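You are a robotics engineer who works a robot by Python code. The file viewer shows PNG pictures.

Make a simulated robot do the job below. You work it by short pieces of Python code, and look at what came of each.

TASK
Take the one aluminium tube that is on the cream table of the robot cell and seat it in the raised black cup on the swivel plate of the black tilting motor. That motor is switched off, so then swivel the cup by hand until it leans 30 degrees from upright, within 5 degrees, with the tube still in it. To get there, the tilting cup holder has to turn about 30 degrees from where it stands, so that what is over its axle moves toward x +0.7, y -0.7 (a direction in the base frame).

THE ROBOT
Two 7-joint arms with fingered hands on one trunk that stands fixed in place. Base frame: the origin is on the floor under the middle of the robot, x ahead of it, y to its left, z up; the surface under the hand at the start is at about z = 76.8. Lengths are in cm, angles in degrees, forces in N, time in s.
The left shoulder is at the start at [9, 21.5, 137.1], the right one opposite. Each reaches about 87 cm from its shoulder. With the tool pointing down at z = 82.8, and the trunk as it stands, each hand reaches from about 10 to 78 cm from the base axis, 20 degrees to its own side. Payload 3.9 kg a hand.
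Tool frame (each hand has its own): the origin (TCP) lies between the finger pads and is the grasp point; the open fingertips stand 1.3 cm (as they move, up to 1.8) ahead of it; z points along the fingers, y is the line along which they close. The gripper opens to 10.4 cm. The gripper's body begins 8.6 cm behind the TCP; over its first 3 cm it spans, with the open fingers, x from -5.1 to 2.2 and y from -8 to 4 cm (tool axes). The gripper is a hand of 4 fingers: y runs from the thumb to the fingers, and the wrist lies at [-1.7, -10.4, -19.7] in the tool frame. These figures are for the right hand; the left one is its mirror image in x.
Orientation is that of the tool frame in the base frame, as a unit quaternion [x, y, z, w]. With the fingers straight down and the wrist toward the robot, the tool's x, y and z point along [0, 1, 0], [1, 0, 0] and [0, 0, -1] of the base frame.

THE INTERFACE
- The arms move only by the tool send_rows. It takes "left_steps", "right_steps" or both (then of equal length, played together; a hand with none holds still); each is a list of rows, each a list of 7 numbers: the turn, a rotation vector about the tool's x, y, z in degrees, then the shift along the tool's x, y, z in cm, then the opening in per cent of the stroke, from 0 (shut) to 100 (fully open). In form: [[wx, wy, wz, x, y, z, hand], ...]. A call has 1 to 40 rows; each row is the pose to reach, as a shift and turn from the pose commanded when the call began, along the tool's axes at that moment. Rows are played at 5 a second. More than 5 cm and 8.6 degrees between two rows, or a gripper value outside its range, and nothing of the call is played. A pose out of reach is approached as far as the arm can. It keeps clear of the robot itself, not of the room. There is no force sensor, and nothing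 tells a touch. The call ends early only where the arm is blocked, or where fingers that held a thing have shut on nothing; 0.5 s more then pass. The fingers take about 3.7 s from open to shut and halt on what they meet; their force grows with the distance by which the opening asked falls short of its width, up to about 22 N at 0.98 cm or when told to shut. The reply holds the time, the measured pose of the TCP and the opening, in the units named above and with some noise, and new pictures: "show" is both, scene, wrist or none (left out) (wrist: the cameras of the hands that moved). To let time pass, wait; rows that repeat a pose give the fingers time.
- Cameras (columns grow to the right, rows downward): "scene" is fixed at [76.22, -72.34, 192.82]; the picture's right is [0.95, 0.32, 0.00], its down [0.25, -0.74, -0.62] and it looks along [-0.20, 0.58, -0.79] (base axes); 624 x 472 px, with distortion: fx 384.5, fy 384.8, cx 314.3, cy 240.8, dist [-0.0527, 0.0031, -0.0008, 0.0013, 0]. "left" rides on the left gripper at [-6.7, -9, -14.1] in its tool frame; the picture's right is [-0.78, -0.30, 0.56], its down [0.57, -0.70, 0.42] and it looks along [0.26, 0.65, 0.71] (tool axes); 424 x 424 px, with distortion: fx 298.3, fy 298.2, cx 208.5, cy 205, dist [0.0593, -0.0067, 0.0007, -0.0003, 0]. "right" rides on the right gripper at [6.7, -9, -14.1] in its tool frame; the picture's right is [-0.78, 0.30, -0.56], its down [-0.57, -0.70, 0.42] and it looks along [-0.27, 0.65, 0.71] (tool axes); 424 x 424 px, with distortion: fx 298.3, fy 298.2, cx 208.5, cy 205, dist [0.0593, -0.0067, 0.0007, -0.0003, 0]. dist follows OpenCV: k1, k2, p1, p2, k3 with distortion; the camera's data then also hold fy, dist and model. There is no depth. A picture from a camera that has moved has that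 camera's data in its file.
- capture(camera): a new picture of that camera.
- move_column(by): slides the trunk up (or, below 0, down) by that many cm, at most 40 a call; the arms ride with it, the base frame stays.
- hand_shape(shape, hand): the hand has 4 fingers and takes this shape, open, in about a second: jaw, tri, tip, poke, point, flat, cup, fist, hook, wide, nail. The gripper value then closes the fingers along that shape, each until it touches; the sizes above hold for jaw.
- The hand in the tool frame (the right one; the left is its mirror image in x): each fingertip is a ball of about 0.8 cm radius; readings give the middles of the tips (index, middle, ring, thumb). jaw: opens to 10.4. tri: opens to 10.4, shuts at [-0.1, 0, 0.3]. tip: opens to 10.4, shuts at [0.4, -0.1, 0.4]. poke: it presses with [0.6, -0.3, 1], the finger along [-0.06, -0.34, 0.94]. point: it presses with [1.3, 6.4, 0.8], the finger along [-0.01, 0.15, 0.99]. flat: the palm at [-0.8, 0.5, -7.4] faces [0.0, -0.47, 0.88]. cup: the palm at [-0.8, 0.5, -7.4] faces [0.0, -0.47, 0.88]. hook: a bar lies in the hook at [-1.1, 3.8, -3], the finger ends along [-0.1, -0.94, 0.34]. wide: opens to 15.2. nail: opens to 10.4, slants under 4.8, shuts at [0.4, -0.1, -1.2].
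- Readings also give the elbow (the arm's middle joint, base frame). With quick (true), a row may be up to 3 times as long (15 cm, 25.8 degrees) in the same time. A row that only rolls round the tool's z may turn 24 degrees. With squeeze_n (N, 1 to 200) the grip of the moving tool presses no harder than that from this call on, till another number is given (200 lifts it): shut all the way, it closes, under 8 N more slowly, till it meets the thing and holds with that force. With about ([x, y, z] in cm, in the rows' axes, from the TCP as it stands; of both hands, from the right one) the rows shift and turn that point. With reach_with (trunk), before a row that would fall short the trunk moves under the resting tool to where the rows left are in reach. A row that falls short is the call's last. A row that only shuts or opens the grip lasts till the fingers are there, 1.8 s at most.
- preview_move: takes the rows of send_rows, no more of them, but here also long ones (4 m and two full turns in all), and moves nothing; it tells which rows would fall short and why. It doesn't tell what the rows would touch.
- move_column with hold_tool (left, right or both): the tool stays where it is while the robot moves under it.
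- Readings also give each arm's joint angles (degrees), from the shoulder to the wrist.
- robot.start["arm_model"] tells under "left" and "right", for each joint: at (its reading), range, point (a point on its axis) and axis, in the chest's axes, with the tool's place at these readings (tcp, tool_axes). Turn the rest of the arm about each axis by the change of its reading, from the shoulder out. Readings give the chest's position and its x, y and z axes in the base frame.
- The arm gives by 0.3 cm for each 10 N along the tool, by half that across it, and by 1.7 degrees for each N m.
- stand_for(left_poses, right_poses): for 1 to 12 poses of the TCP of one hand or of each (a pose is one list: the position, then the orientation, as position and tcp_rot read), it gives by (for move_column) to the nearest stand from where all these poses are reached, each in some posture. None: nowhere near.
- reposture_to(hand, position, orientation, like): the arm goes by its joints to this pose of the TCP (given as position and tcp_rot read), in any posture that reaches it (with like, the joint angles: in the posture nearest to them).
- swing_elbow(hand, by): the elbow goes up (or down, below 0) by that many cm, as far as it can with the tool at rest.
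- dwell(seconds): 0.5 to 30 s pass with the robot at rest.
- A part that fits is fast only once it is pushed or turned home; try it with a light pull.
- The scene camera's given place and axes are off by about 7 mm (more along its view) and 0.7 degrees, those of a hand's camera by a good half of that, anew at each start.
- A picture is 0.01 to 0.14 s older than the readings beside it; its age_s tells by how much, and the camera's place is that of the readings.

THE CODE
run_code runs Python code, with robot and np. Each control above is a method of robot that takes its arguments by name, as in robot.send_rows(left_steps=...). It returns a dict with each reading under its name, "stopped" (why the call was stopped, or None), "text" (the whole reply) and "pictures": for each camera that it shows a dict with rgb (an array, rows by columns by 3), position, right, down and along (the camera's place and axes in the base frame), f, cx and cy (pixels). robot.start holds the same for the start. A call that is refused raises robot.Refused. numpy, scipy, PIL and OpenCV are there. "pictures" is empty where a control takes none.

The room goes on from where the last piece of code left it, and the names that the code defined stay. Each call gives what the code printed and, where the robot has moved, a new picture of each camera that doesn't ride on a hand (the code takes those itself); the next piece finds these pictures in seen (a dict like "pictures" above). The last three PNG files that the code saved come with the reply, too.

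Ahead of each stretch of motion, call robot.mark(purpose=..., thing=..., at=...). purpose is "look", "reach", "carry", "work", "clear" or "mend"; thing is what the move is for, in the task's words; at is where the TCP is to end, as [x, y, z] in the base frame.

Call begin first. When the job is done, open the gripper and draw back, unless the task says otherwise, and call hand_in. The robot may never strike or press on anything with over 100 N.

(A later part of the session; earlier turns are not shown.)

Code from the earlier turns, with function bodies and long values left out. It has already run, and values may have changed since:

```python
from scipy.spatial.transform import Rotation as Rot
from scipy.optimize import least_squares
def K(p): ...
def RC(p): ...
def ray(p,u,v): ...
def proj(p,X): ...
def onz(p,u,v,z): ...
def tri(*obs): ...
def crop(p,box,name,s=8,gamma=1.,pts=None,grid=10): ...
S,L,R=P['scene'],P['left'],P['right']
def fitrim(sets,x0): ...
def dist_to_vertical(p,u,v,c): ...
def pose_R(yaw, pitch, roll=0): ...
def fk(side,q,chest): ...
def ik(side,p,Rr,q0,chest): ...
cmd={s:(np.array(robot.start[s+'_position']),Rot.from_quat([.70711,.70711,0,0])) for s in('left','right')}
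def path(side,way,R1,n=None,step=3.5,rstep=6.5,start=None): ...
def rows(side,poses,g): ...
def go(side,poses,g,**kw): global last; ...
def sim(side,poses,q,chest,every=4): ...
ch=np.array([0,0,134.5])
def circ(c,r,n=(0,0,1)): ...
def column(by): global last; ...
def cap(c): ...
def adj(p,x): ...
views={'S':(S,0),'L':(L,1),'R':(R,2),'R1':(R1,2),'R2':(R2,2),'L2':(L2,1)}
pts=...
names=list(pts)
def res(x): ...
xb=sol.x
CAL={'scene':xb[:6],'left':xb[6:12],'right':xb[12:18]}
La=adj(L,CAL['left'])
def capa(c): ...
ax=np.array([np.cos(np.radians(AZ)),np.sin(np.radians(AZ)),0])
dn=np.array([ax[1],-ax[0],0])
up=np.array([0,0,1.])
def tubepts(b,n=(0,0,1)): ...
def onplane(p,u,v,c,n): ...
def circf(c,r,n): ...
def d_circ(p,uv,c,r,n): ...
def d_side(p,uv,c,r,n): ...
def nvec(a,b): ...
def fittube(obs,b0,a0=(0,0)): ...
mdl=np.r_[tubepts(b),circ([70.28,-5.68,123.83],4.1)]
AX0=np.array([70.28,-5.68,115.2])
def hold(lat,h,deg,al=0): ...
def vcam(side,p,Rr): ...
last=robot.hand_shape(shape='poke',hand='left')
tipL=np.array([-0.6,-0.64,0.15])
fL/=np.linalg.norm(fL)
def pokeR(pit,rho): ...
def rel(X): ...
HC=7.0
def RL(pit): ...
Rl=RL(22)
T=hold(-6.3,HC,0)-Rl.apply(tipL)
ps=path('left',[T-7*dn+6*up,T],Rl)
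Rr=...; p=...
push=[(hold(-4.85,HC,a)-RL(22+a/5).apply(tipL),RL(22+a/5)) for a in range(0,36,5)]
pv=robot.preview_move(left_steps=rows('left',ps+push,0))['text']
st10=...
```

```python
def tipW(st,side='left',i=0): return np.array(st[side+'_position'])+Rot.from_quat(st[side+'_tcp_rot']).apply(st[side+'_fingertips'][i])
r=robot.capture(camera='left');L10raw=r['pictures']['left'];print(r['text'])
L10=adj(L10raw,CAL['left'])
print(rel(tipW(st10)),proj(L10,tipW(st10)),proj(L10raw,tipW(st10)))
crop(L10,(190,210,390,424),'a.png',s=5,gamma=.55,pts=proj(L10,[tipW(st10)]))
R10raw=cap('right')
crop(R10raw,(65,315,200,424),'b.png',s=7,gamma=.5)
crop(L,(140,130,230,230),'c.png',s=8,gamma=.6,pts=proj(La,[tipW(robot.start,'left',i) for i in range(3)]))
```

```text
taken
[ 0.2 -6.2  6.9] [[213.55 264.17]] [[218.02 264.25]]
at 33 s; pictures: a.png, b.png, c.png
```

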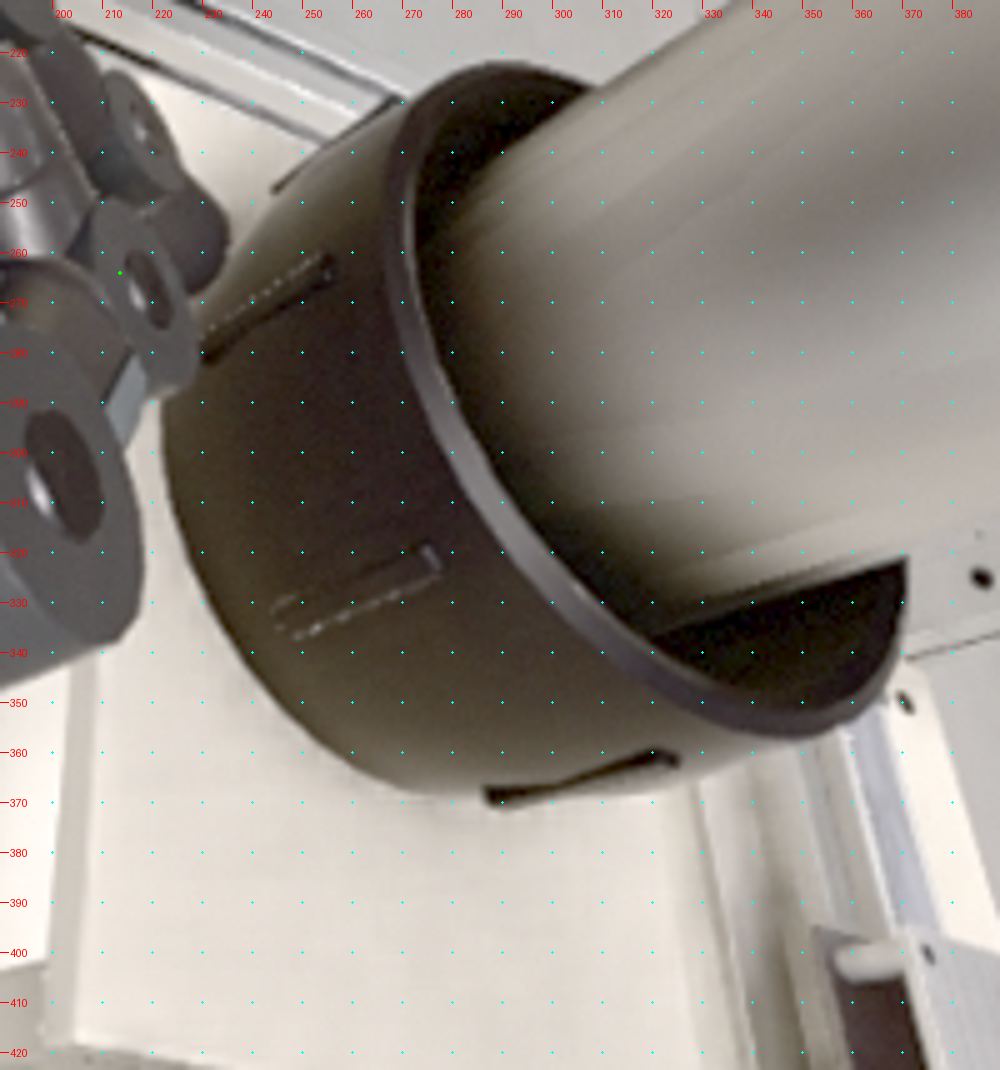

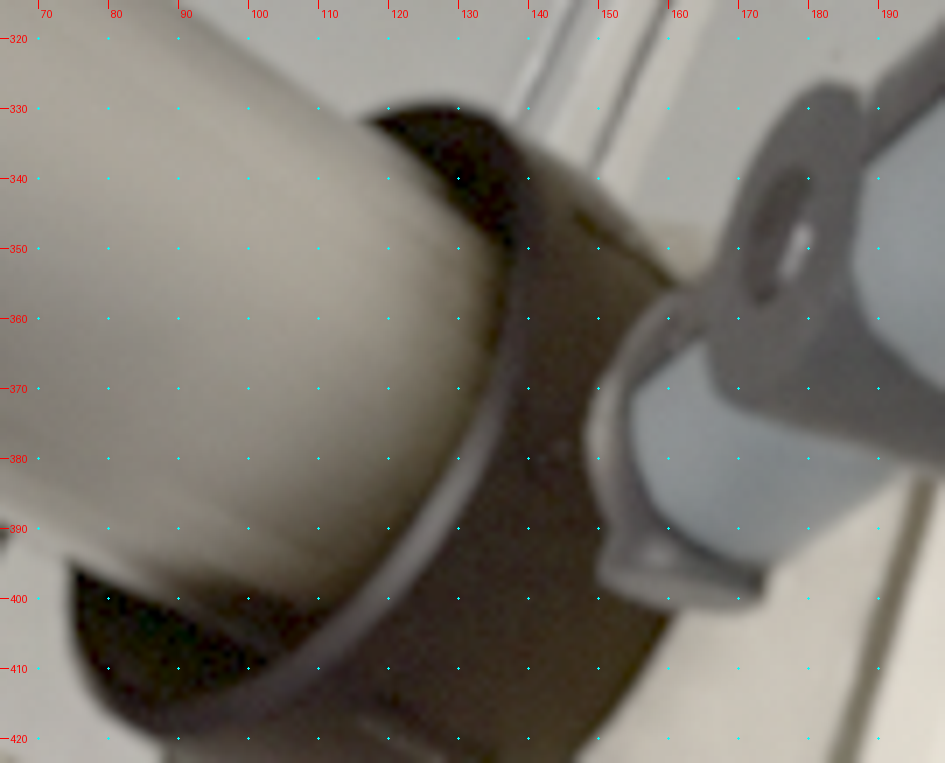

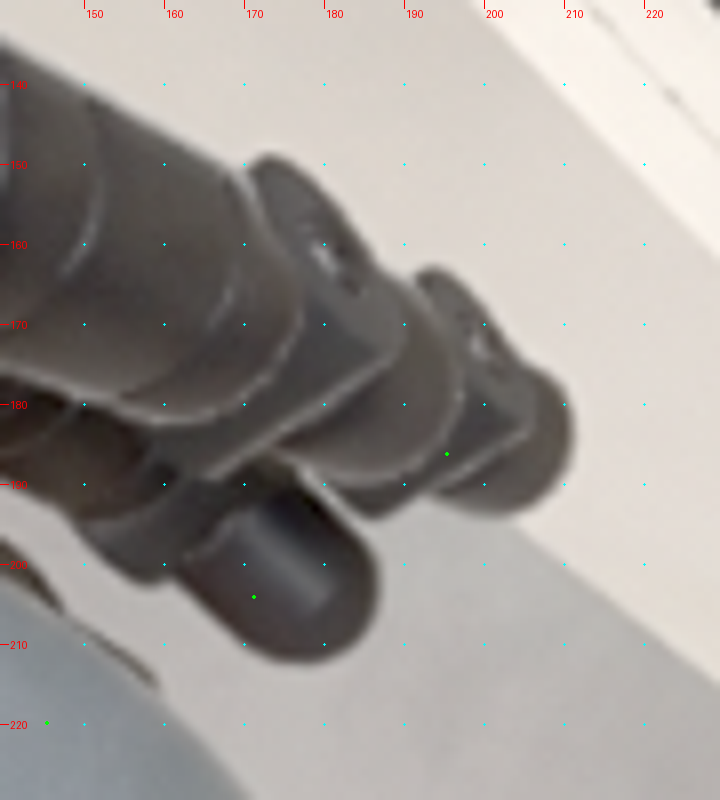

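```python
views['L10']=(L10raw,1);views['R10']=(R10raw,2)
rimL10=[(306,226),(298,223),(289,222),(280,223.5),(272,230),(267.5,242),(266.5,257),(269,275),(275,295),(286,315),(300,332),(315,345),(332,354),(348,357),(360,353.5),(368,342),(371,325)]
rimR10=[(75,396),(74.8,404),(77,412),(82,417.5),(90,420),(100,418),(112,411),(123,400),(132,386),(138.5,370),(142,352),(141,340),(136,331.5),(128,328.7),(120,330)]
pts['h5']['L10']=(98.3,328);pts['pnl']['L10']=(204,418)
def res2(x):
    r=list(res(x));V={n:adj(p,x[6*i:6*i+6]) for n,(p,i) in views.items()};c=x[18:22]
    for n,ps_ in [('L10',rimL10),('R10',rimR10)]:
        r+=[(np.linalg.norm(onz(V[n],u,v,c[2])[:2]-c[:2])-c[3])/0.25 for u,v in ps_]
    r+=list((proj(V['L'],[tipW(robot.start,'left',i) for i in (0,1)])-[[201.5,184.3],[177,202.7]]).ravel()/1.5)
    r+=list((proj(V['L10'],tipW(st10))[0]-[222.5,257])/3)
    return np.array(r)
sol=least_squares(res2,xb);xb2=sol.x
print(xb2[:18].reshape(3,6),np.std(sol.fun),sol.fun[-6:]);print('cup',xb2[18:22],'tube',xb2[22:27])
for j,k in enumerate(names): print(k,xb2[27+3*j:30+3*j])
CAL={'scene':xb2[:6],'left':xb2[6:12],'right':xb2[12:18]}
L10=adj(L10raw,CAL['left'])
s=least_squares(lambda x:d_circ(L10,rimL10,x,xb2[21],up),xb2[18:21]);print('cup from L10',s.x,rel(s.x),np.std(s.fun))
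s=least_squares(lambda x:d_circ(L10,rimL10,x[:3],xb2[21],nvec(*x[3:])),[*xb2[18:21],0,0]);print('cup from L10',s.x,np.std(s.fun))
```

```text
[[-0.24  0.18 -1.02 -0.43 -0.36  0.32]
 [-0.17  0.14  0.04  0.15 -0.16 -0.29]
 [-0.14 -0.25 -0.4  -0.01 -0.18  0.07]] 0.3610554848217749 [-0.56 -0.25 -0.41 -0.53 -0.71  1.36]
cup [ 70.26  -5.28 123.92   4.11] tube [ 81.16 -41.96  94.85   2.56   2.9 ]
h1 [ 70.53 -34.24  76.79]
h2 [ 52.16 -42.2   76.8 ]
h3 [ 59.87 -44.89  76.8 ]
h4 [ 70.53 -55.52  76.79]
h5 [74.29  3.6  76.81]
h6 [ 81.2  -44.96  76.8 ]
pnl [ 62.29  -7.07 118.67]
pnr [ 68.47 -13.33 118.88]
pfl [ 70.3    1.71 119.79]
mend [ 49.46 -25.84 115.21]
cup from L10 [ 70.24  -5.26 123.96] [ 0.3 -0.3  8.8] 0.5594325226640459
cup from L10 [ 70.27  -5.27 123.95  -0.56  -0.05] 0.5082741540312788
at 33 s; pictures: none, as the robot has not moved
```

```python
AZ=44.7;ax=np.array([np.cos(np.radians(AZ)),np.sin(np.radians(AZ)),0]); dn=np.array([ax[1],-ax[0],0])
AX0=np.array([70.26,-5.28,115.3]);tipL=np.array([-0.69,-0.12,0.29]);HC=6.8
def PP(a,lat=-4.85):
    Rr=RL(22+a/5); return (hold(lat,HC,a,0.05)-Rr.apply(tipL),Rr)
print(rel(tipW(st10)),rel(cmd['left'][0]+cmd['left'][1].apply(tipL)))
ps=[PP(0,-5.6),PP(0,-5.2)]+[PP(a) for a in np.r_[np.linspace(0,27,16),28.2,29]]
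robot.mark(purpose='work',thing='black cup on the swivel plate',at=ps[-1][0].tolist())
go('left',ps,0)
def look(a):
    global Rn,Sn,Ln
    Rn=capa('right');Sn=capa('scene');Ln=capa('left')
    m=circ(hold(0,8.62,a),4.11,nvec(0,a))
    crop(Rn,(60,150,280,424),'a.png',s=4,grid=20,gamma=.55,pts=proj(Rn,m))
    crop(Sn,(320,160,440,280),'b.png',s=8,gamma=.6,pts=proj(Sn,m))
    crop(Ln,(170,170,424,424),'c.png',s=4,grid=20,gamma=.55,pts=proj(Ln,m))
print(rel(tipW(last)),rel(hold(-4.85,HC,29)))
look(29)
```

```text
[-0.  -5.9  6.8] [ 0.3 -6.   6.8]
stopped None want [ 69.11  -4.27 123.14] [0.152, 0.852, -0.174, 0.47]
time_s: 37.1
left_position: [68.65, -3.41, 123.42]
left_tcp_rot: [0.147, 0.852, -0.17, 0.473]
left_opening: 0.0
left_shape: poke
left_fingertips: [[-0.71, 0.0, 0.33], [1.08, -0.29, -4.46], [2.94, -0.67, -5.43], [-0.56, -0.4, -3.99]]
left_joint angles: [87.0, 34.6, -71.5, 87.8, -148.4, 85.0, -16.1]
left_elbow: [37.29, 27.38, 137.63]
right_position: [60.91, -20.18, 134.0]
right_tcp_rot: [0.762, 0.33, 0.511, -0.222]
right_opening: 10.13
right_shape: jaw
right_fingertips: [[1.21, 5.89, 0.32], [-1.11, 6.01, 0.37], [-3.51, 6.03, 0.1], [-0.01, -5.96, 0.09]]
right_joint angles: [20.8, 57.2, 6.7, 120.5, -135.4, 61.8, -79.2]
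right_elbow: [18.21, -46.35, 121.92]
left joints allow a turn about the tool's z of: [70.0, -260.0]
trunk travel left (down, up): [-79.9, 14.1]
chest position: [-0.21, 0.35, 134.5]
chest axes: [[1.0, 0.0003, 0.0016], [-0.0003, 1.0, -0.0028], [-0.0016, 0.0028, 1.0]]
[ 0.5 -1.9  8.6] [-0.  -0.9  8.3]
at 37 s; pictures: scene, a.png, b.png, c.png
```

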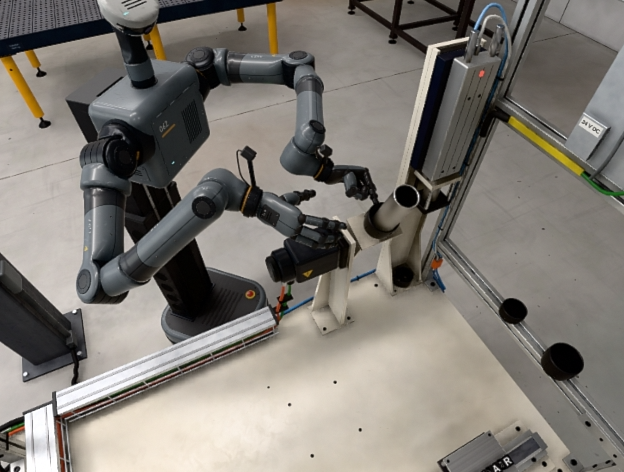

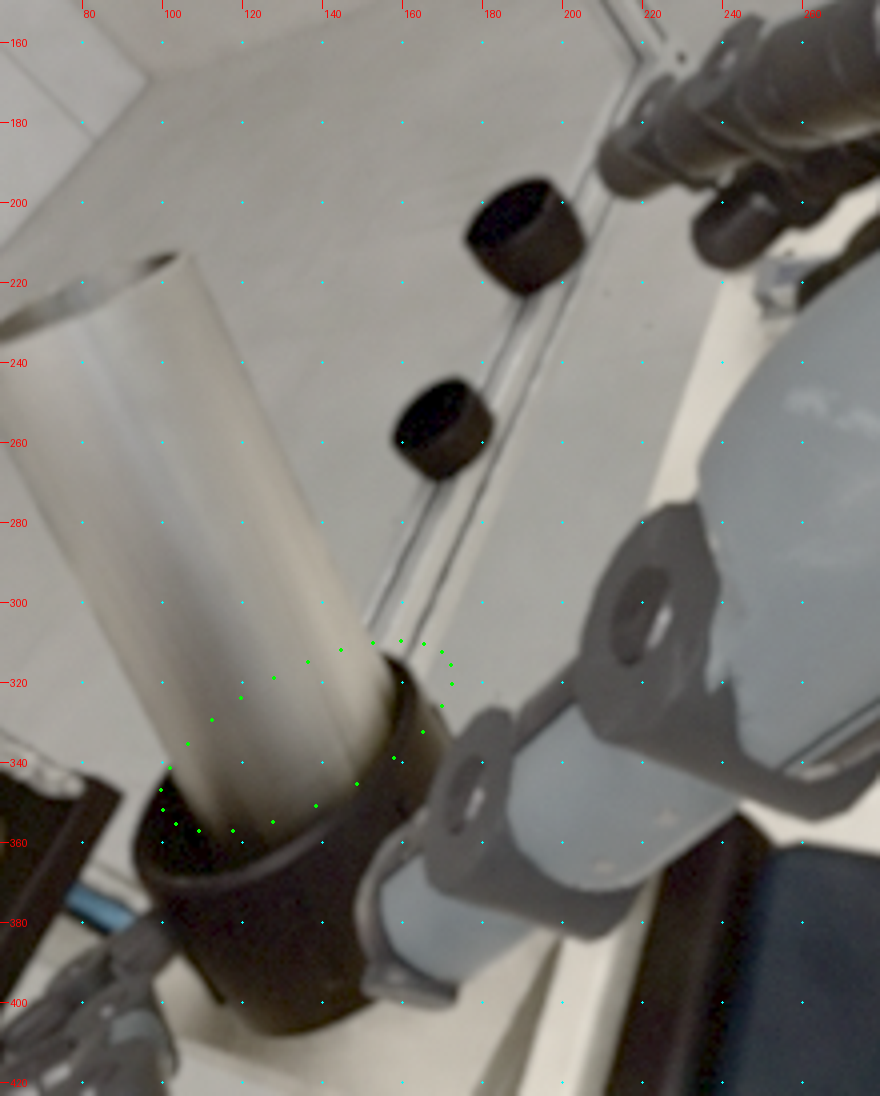

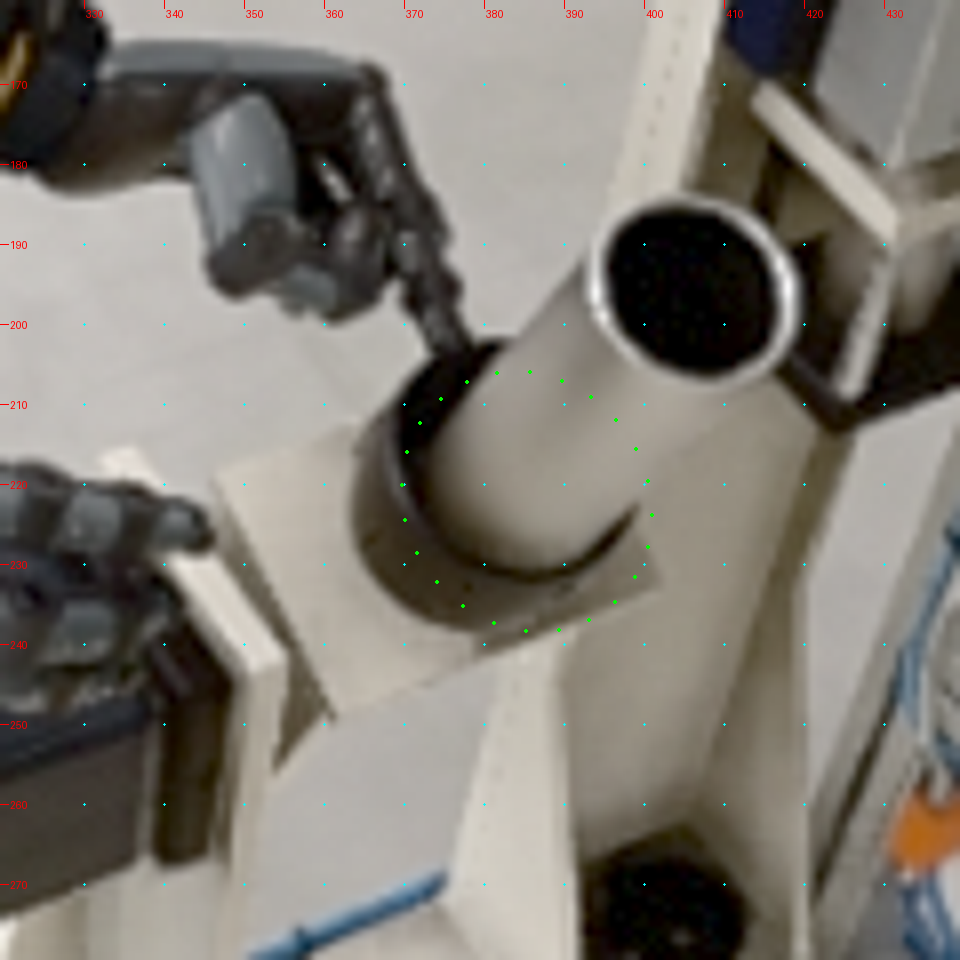

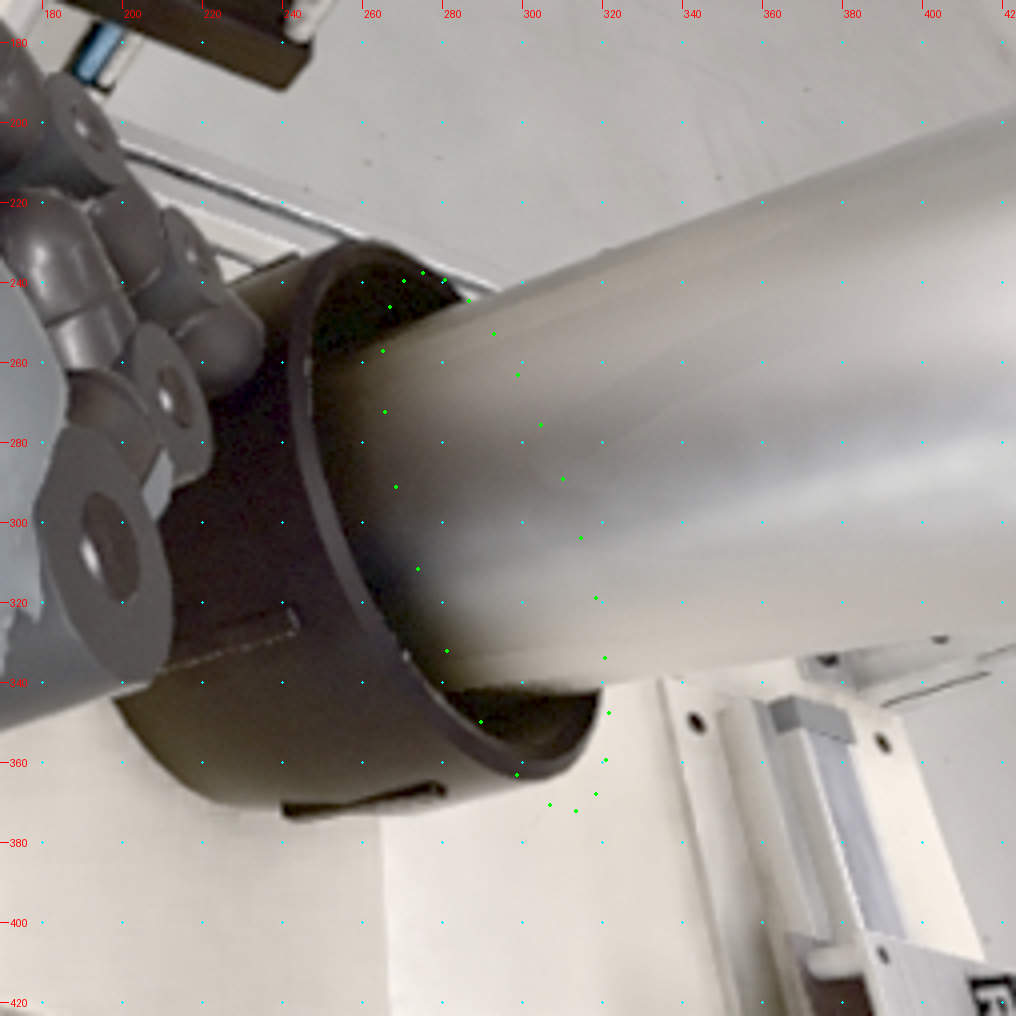

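```python
def fitang(sets):
    for nm,p,uv in sets:
        s=least_squares(lambda a:d_circ(p,uv,hold(0,8.62,a[0]),4.11,nvec(0,a[0])),[25.]);print(nm,s.x,np.sqrt(np.mean(s.fun**2)).round(2))
    s=least_squares(lambda x:sum([d_circ(p,uv,x[:3],4.11,nvec(0,x[3])) for nm,p,uv in sets],[]),[*hold(0,8.62,25),25]);print('free',rel(s.x[:3]),s.x[3],np.std(s.fun))
fitang([('L',Ln,[(284,243),(273,233),(261,229.3),(251,233),(244,245),(241.5,262),(243,285),(250,310),(262,333),(276,351),(290,362),(303,364.5),(314,359),(319.5,346)]),
('R',Rn,[(100,345),(95,353),(93,362),(96,370),(106,373),(120,369),(135,360),(150,346),(160,333),(163.5,322),(160,314)]),
('S',Sn,[(381,202),(374,204.5),(369.5,210),(368,217),(370.5,224),(377,230),(386,232.5),(394,230),(399,224)])])
xt,e=fittube([(Sn,'topin',[(395,194),(397,188.5),(404,185.5),(412,188),(417,197),(414,204),(407,206.5),(399,203)]),(Sn,'side',[(385,200.5),(391,193.5)]),(Rn,'side',[(110,218),(150,303),(98,335),(62,276)]),(Ln,'side',[(300,240),(420,197),(330,340.5),(420,325)])],hold(.4,4.2,21),(0,28));print(rel(xt[:3]),xt[3:],e)
```

```text
L [19.27] 1.13
R [20.89] 1.26
S [20.63] 0.63
free [0.1 3.  8. ] 18.75724474935966 1.1632693012752042
[-0.   2.   4.1] [-0.27 22.13] 0.9615901780450179
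at 37 s; pictures: none, as the robot has not moved
```

```python
c=cmd['left'][0]+cmd['left'][1].apply(tipL)-AX0;t=np.radians(20)
lat0=(c@dn)*np.cos(t)-c[2]*np.sin(t);h0=(c@dn)*np.sin(t)+c[2]*np.cos(t);print(lat0,h0)
ps=[]
for u in [.1,.24,.39,.54,.69,.83,.94,1]:
    Rr=RL(27.8+2*u);ps.append((hold(lat0,h0-0.1*u,20+10*u,0.05-0.15*u)-Rr.apply(tipL),Rr))
robot.mark(purpose='work',thing='black cup on the swivel plate',at=ps[-1][0].tolist())
go('left',ps,0);print(rel(tipW(last)))
look(30)
```

```text
-3.7265340896128527 7.474987871492061
stopped None want [ 69.98  -5.36 123.11] [0.156, 0.859, -0.163, 0.459]
time_s: 39.3
left_position: [69.61, -4.43, 123.63]
left_tcp_rot: [0.152, 0.859, -0.161, 0.461]
left_opening: 0.0
left_shape: poke
left_fingertips: [[-0.71, 0.0, 0.33], [1.08, -0.29, -4.46], [2.94, -0.67, -5.43], [-0.56, -0.4, -3.99]]
left_joint angles: [88.2, 31.8, -71.3, 83.2, -147.2, 84.9, -19.3]
left_elbow: [37.8, 25.91, 137.78]
right_position: [60.89, -20.13, 134.02]
right_tcp_rot: [0.762, 0.33, 0.511, -0.222]
right_opening: 10.13
right_shape: jaw
right_fingertips: [[1.21, 5.89, 0.32], [-1.11, 6.01, 0.37], [-3.51, 6.03, 0.1], [-0.01, -5.96, 0.09]]
right_joint angles: [20.8, 57.3, 6.7, 120.5, -135.4, 61.8, -79.2]
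right_elbow: [18.21, -46.35, 121.92]
left joints allow a turn about the tool's z of: [70.0, -260.0]
trunk travel left (down, up): [-79.9, 14.1]
chest position: [-0.23, 0.4, 134.5]
chest axes: [[1.0, 0.0003, 0.0017], [-0.0003, 1.0, -0.0032], [-0.0017, 0.0032, 1.0]]
[ 0.4 -0.5  8.8]
at 39 s; pictures: scene, a.png, b.png, c.png
```

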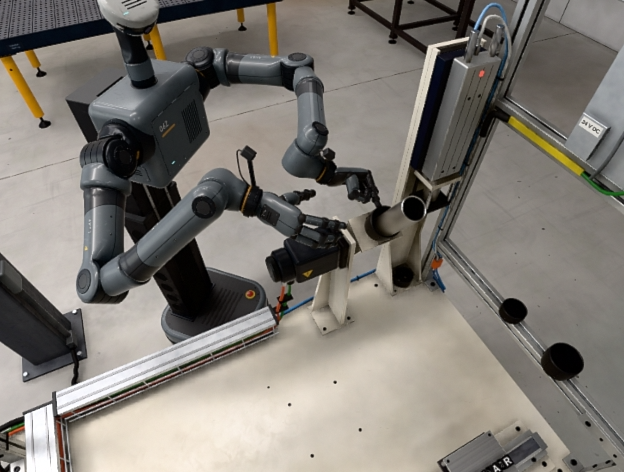

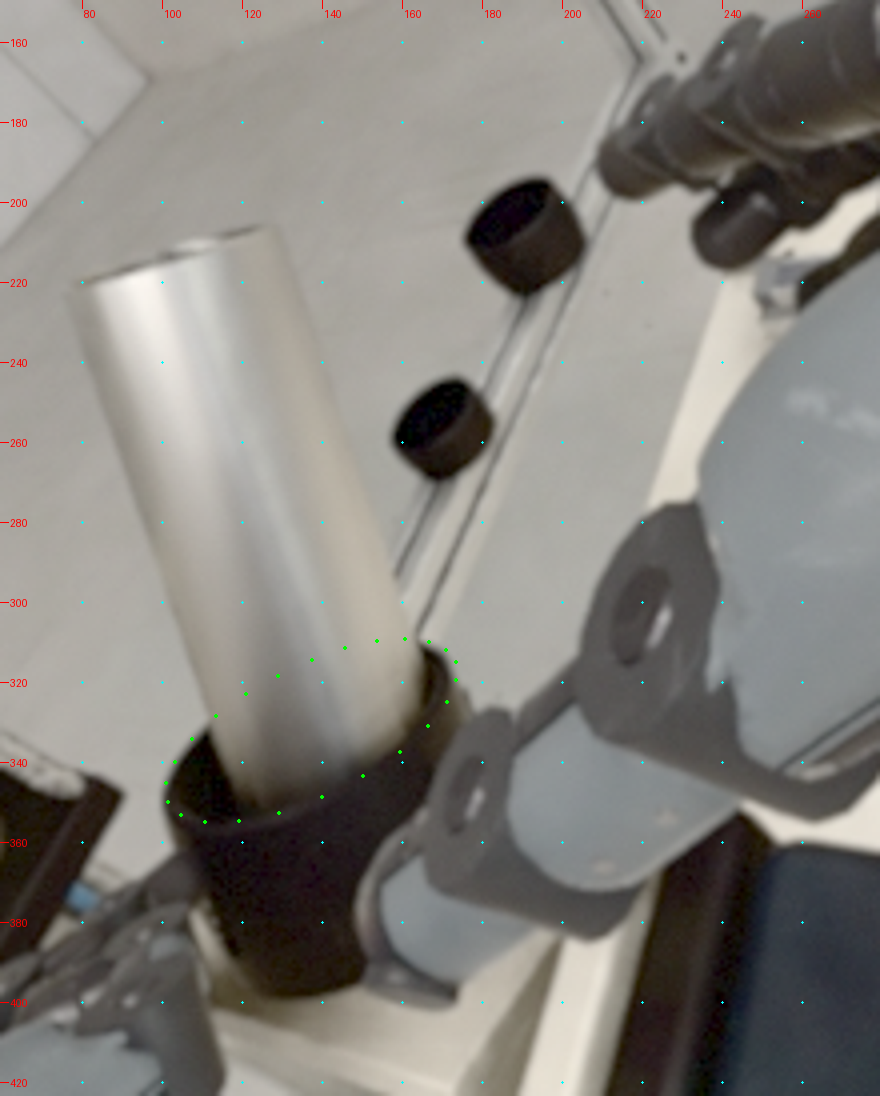

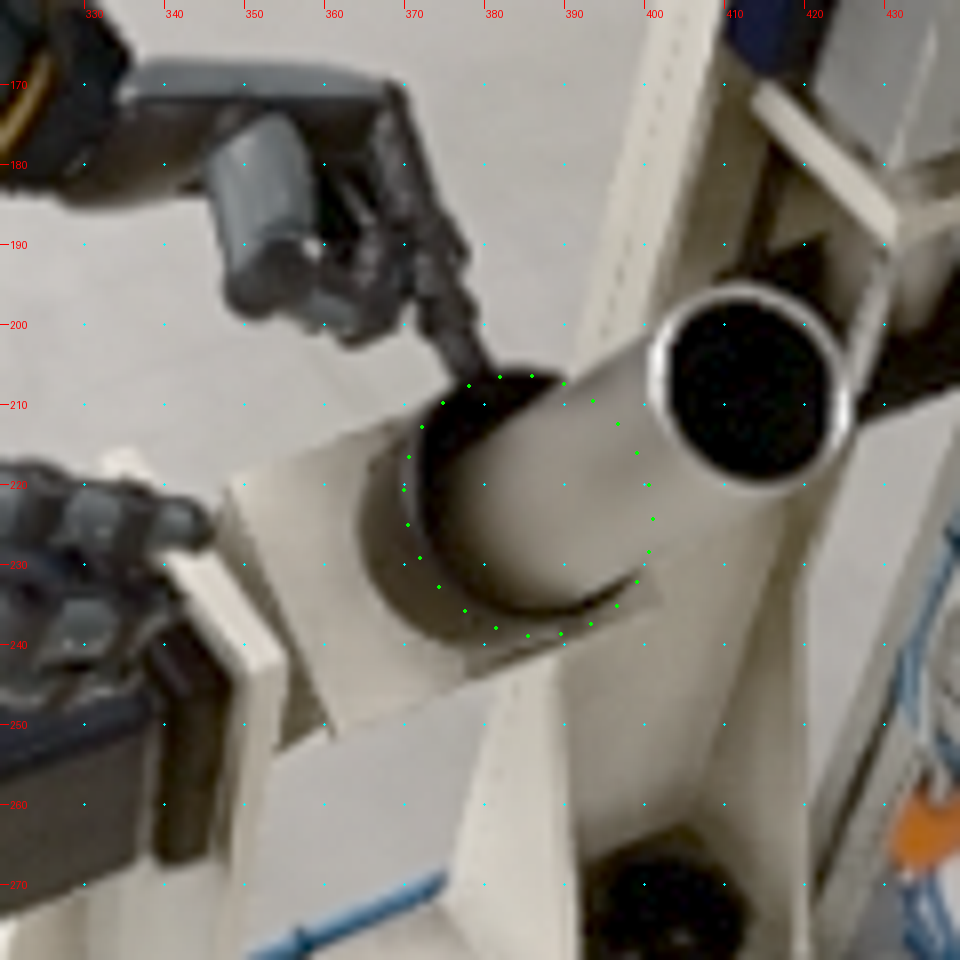

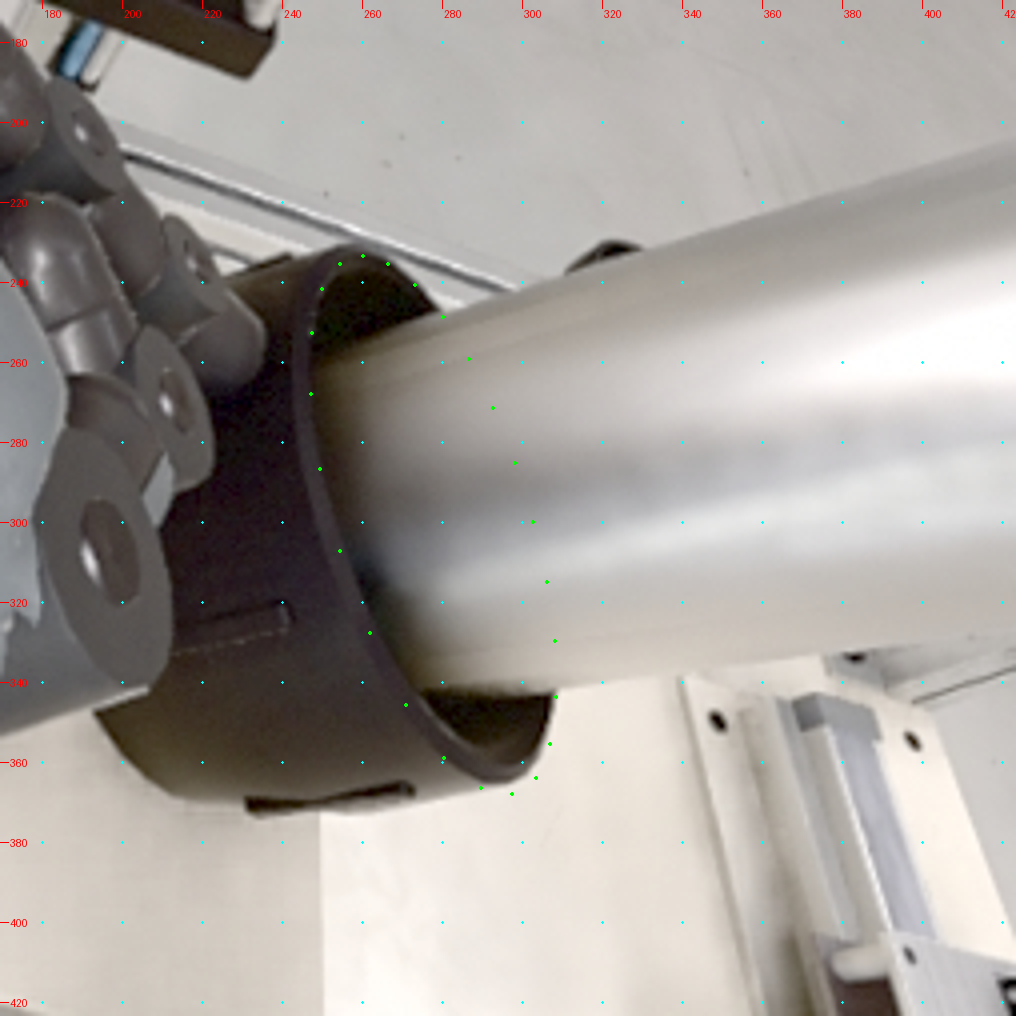

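```python
fitang([('L',Ln,[(279,246.5),(270,236),(259,230.3),(250,233.5),(244,245),(242,262),(244,285),(250,308),(261,334),(273,352),(285,363),(295,365.5),(303,360.5),(308,346)]),
('R',Rn,[(110,333.5),(103,341),(100.3,349),(103,355.5),(113,358),(128,355),(143,348.5),(158,338.5),(169,327),(172.3,317),(168,311)]),
('S',Sn,[(389,206),(384,205),(377,207),(371.5,212.5),(369.5,220),(371.5,228),(378,235),(386,237.5),(394,236),(399.5,231.5)])])
xt,e=fittube([(Sn,'topin',[(402.8,206),(405,199.5),(411,196.5),(419,199.5),(423.8,209),(421.5,216.5),(415,219.5),(406.5,215.5)]),(Sn,'side',[(391,207.3),(399,202.5)]),(Rn,'side',[(130,210),(158,292),(112,330),(77,225)]),(Ln,'side',[(300,241.5),(420,205.5),(320,341),(420,327)])],hold(.4,4.2,29),(0,30));print(rel(xt[:3]),xt[3:],e)
# plate corner check in the fixed camera
Sa=adj(S,CAL['scene'])
p0=onz(Sa,360.3,243,119.0);r0=(p0-AX0);print(rel(p0))
s=least_squares(lambda a:proj(Sa,hold(r0@dn,r0[2],a[0],r0@ax))[0]-[361.7,252.3],[28.]);print(s.x,s.fun)
```

```text
L [27.84] 0.56
R [28.6] 0.56
S [28.02] 0.36
free [0.1 4.1 7.5] 27.72156883549652 0.5533844184946873
[0.2 2.9 3.9] [-0.61 29.36] 0.6253637369824928
[-7.   4.7  3.7]
[26.02] [-0.09  0.  ]
at 39 s; pictures: none, as the robot has not moved
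```

```python
Rr=cmd['left'][1]
ps=[(hold(lat0,h0-0.1,a,-0.1)-Rr.apply(tipL),Rr) for a in (30.8,31.5,32)]
robot.mark(purpose='work',thing='black cup on the swivel plate',at=ps[-1][0].tolist())
go('left',ps,0)
p0=cmd['left'][0];nb=-np.cos(np.radians(27))*dn+np.sin(np.radians(27))*up
T=p0+17*nb
ps=path('left',[T],Rr,n=10)
print(robot.preview_move(left_steps=rows('left',ps,0))['text'])
robot.mark(purpose='clear',thing='black cup on the swivel plate',at=T.tolist())
go('left',ps,0);print(rel(tipW(last)))
look(30)
crop(Ln,(170,170,424,424),'c.png',s=4,grid=20,gamma=.55,pts=proj(Ln,circ(hold(0,8.62,30),4.11,nvec(0,30))));
```

```text
stopped None want [ 70.19  -5.57 123.09] [0.156, 0.859, -0.163, 0.459]
time_s: 40.3
left_position: [69.88, -4.72, 123.54]
left_tcp_rot: [0.153, 0.859, -0.16, 0.461]
left_opening: 0.0
left_shape: poke
left_fingertips: [[-0.71, 0.0, 0.33], [1.08, -0.29, -4.46], [2.94, -0.67, -5.43], [-0.56, -0.4, -3.99]]
left_joint angles: [88.3, 31.3, -71.3, 82.4, -147.3, 84.5, -19.5]
left_elbow: [37.74, 25.6, 137.86]
right_position: [60.87, -20.16, 134.02]
right_tcp_rot: [0.762, 0.33, 0.511, -0.222]
right_opening: 10.13
right_shape: jaw
right_fingertips: [[1.21, 5.89, 0.32], [-1.11, 6.01, 0.37], [-3.51, 6.03, 0.1], [-0.01, -5.96, 0.09]]
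right_joint angles: [20.8, 57.2, 6.7, 120.5, -135.4, 61.8, -79.2]
right_elbow: [18.21, -46.35, 121.92]
left joints allow a turn about the tool's z of: [70.0, -260.0]
trunk travel left (down, up): [-79.9, 14.1]
chest position: [-0.25, 0.37, 134.5]
chest axes: [[1.0, 0.0003, 0.0019], [-0.0003, 1.0, -0.0029], [-0.0019, 0.0029, 1.0]]
every row is in reach
left fingertips at the last pose, as now bent (base frame): [[60.0, 4.9, 131.4], [55.4, 6.9, 132.4], [53.5, 7.1, 131.3], [56.6, 6.4, 133.6]]
stopped None want [ 59.53   5.2  130.8 ] [0.156, 0.859, -0.163, 0.459]
time_s: 42.7
left_position: [59.43, 5.25, 130.94]
left_tcp_rot: [0.158, 0.859, -0.164, 0.458]
left_opening: 0.0
left_shape: poke
left_fingertips: [[-0.71, 0.0, 0.33], [1.08, -0.29, -4.46], [2.94, -0.67, -5.43], [-0.65, -0.34, -4.01]]
left_joint angles: [88.9, 59.1, -64.4, 116.5, -135.1, 93.6, -18.5]
left_elbow: [32.36, 37.88, 142.43]
right_position: [61.03, -20.66, 134.04]
right_tcp_rot: [0.762, 0.329, 0.511, -0.223]
right_opening: 10.13
right_shape: jaw
right_fingertips: [[1.21, 5.89, 0.32], [-1.11, 6.01, 0.37], [-3.51, 6.03, 0.1], [-0.01, -5.96, 0.09]]
right_joint angles: [20.8, 57.3, 6.7, 120.5, -135.4, 61.7, -79.2]
right_elbow: [18.28, -46.09, 121.59]
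left joints allow a turn about the tool's z of: [50.0, -270.0]
trunk travel left (down, up): [-79.9, 14.1]
chest position: [-0.03, -0.03, 134.58]
chest axes: [[1.0, 0.0, 0.0001], [0.0, 1.0, 0.0], [-0.0001, 0.0, 1.0]]
[ -0.  -14.5  16.1]
at 43 s; pictures: scene, a.png, b.png, c.png
```

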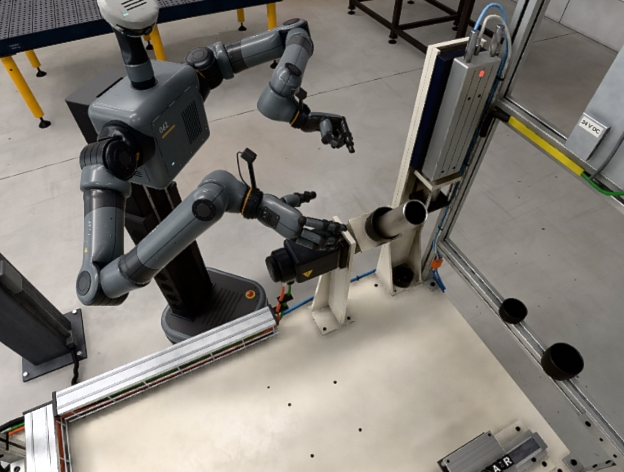

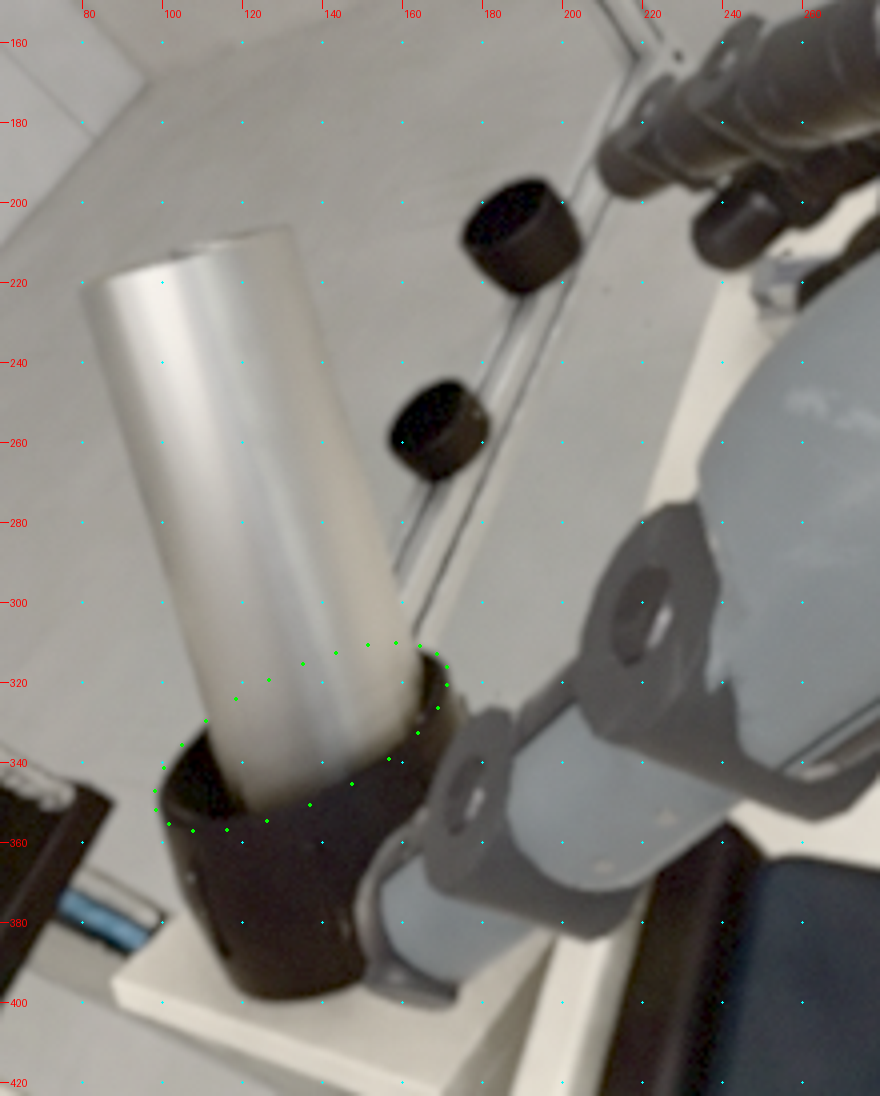

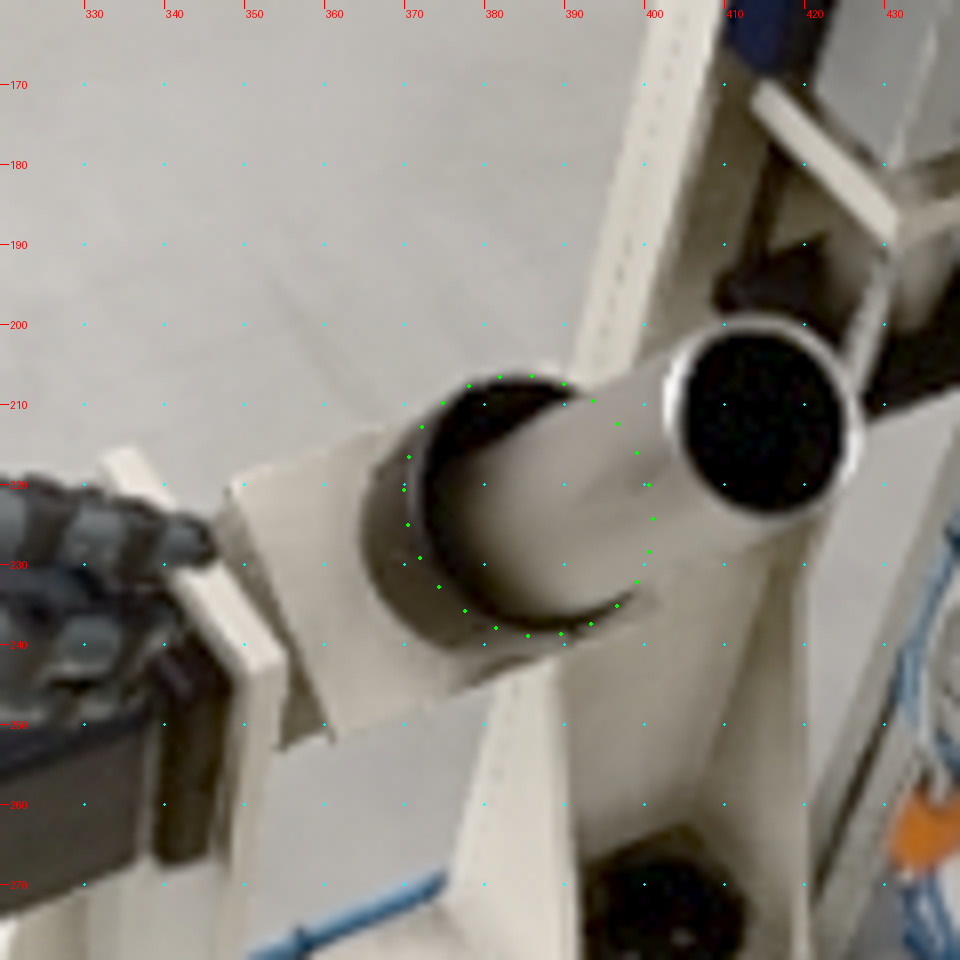

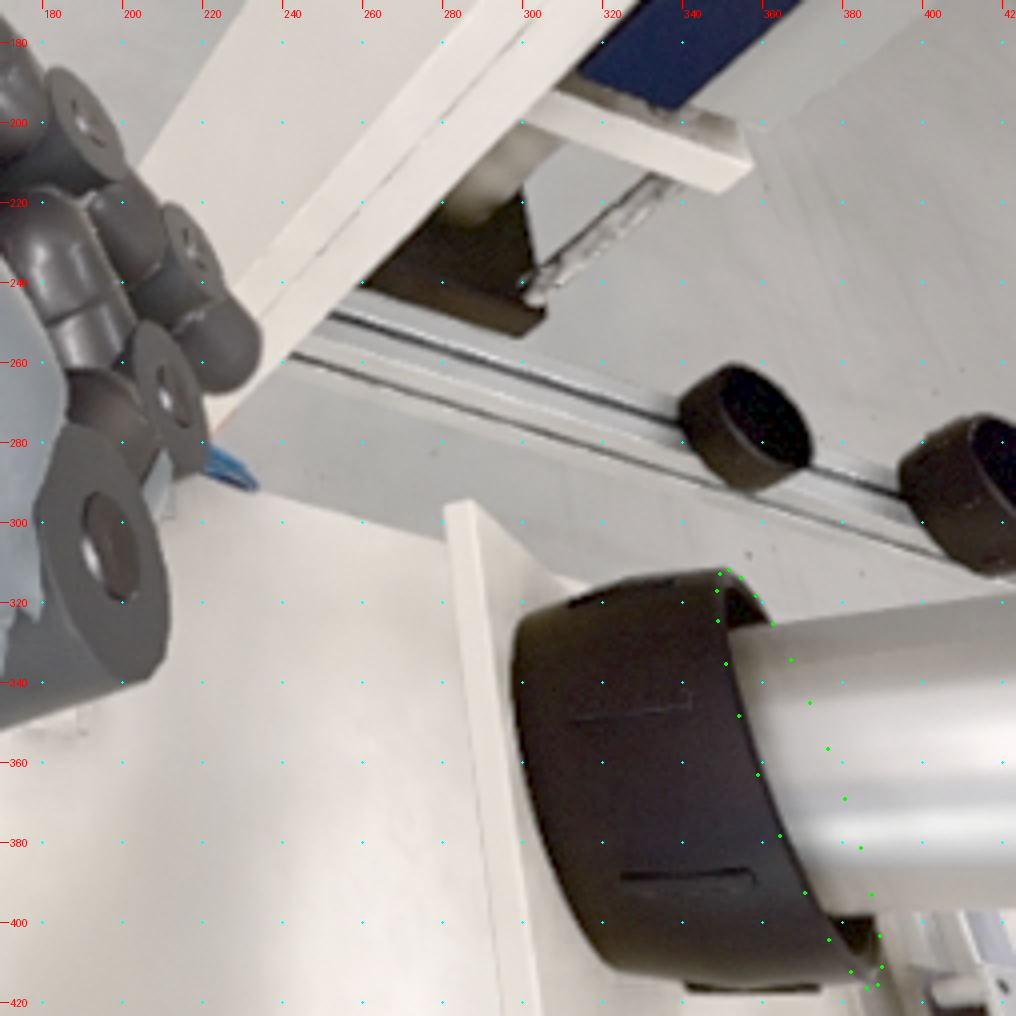

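```python
Sprev=Sn
last=robot.hand_shape(shape='jaw',hand='left');print(last['stopped'],last['left_opening'])
last=robot.dwell(seconds=2);print(last['left_opening'],last['right_opening'])
look(30)
def mouth(p):
    g=p['rgb'][200:226,404:428].astype(float).mean(2)<25; return np.argwhere(g).mean(0)
print(mouth(Sprev),mouth(Sn))
```

```text
None 9.74
9.63 10.13
[11.99 11.02] [12.   11.01]
at 46 s; pictures: scene, a.png, b.png, c.png
```

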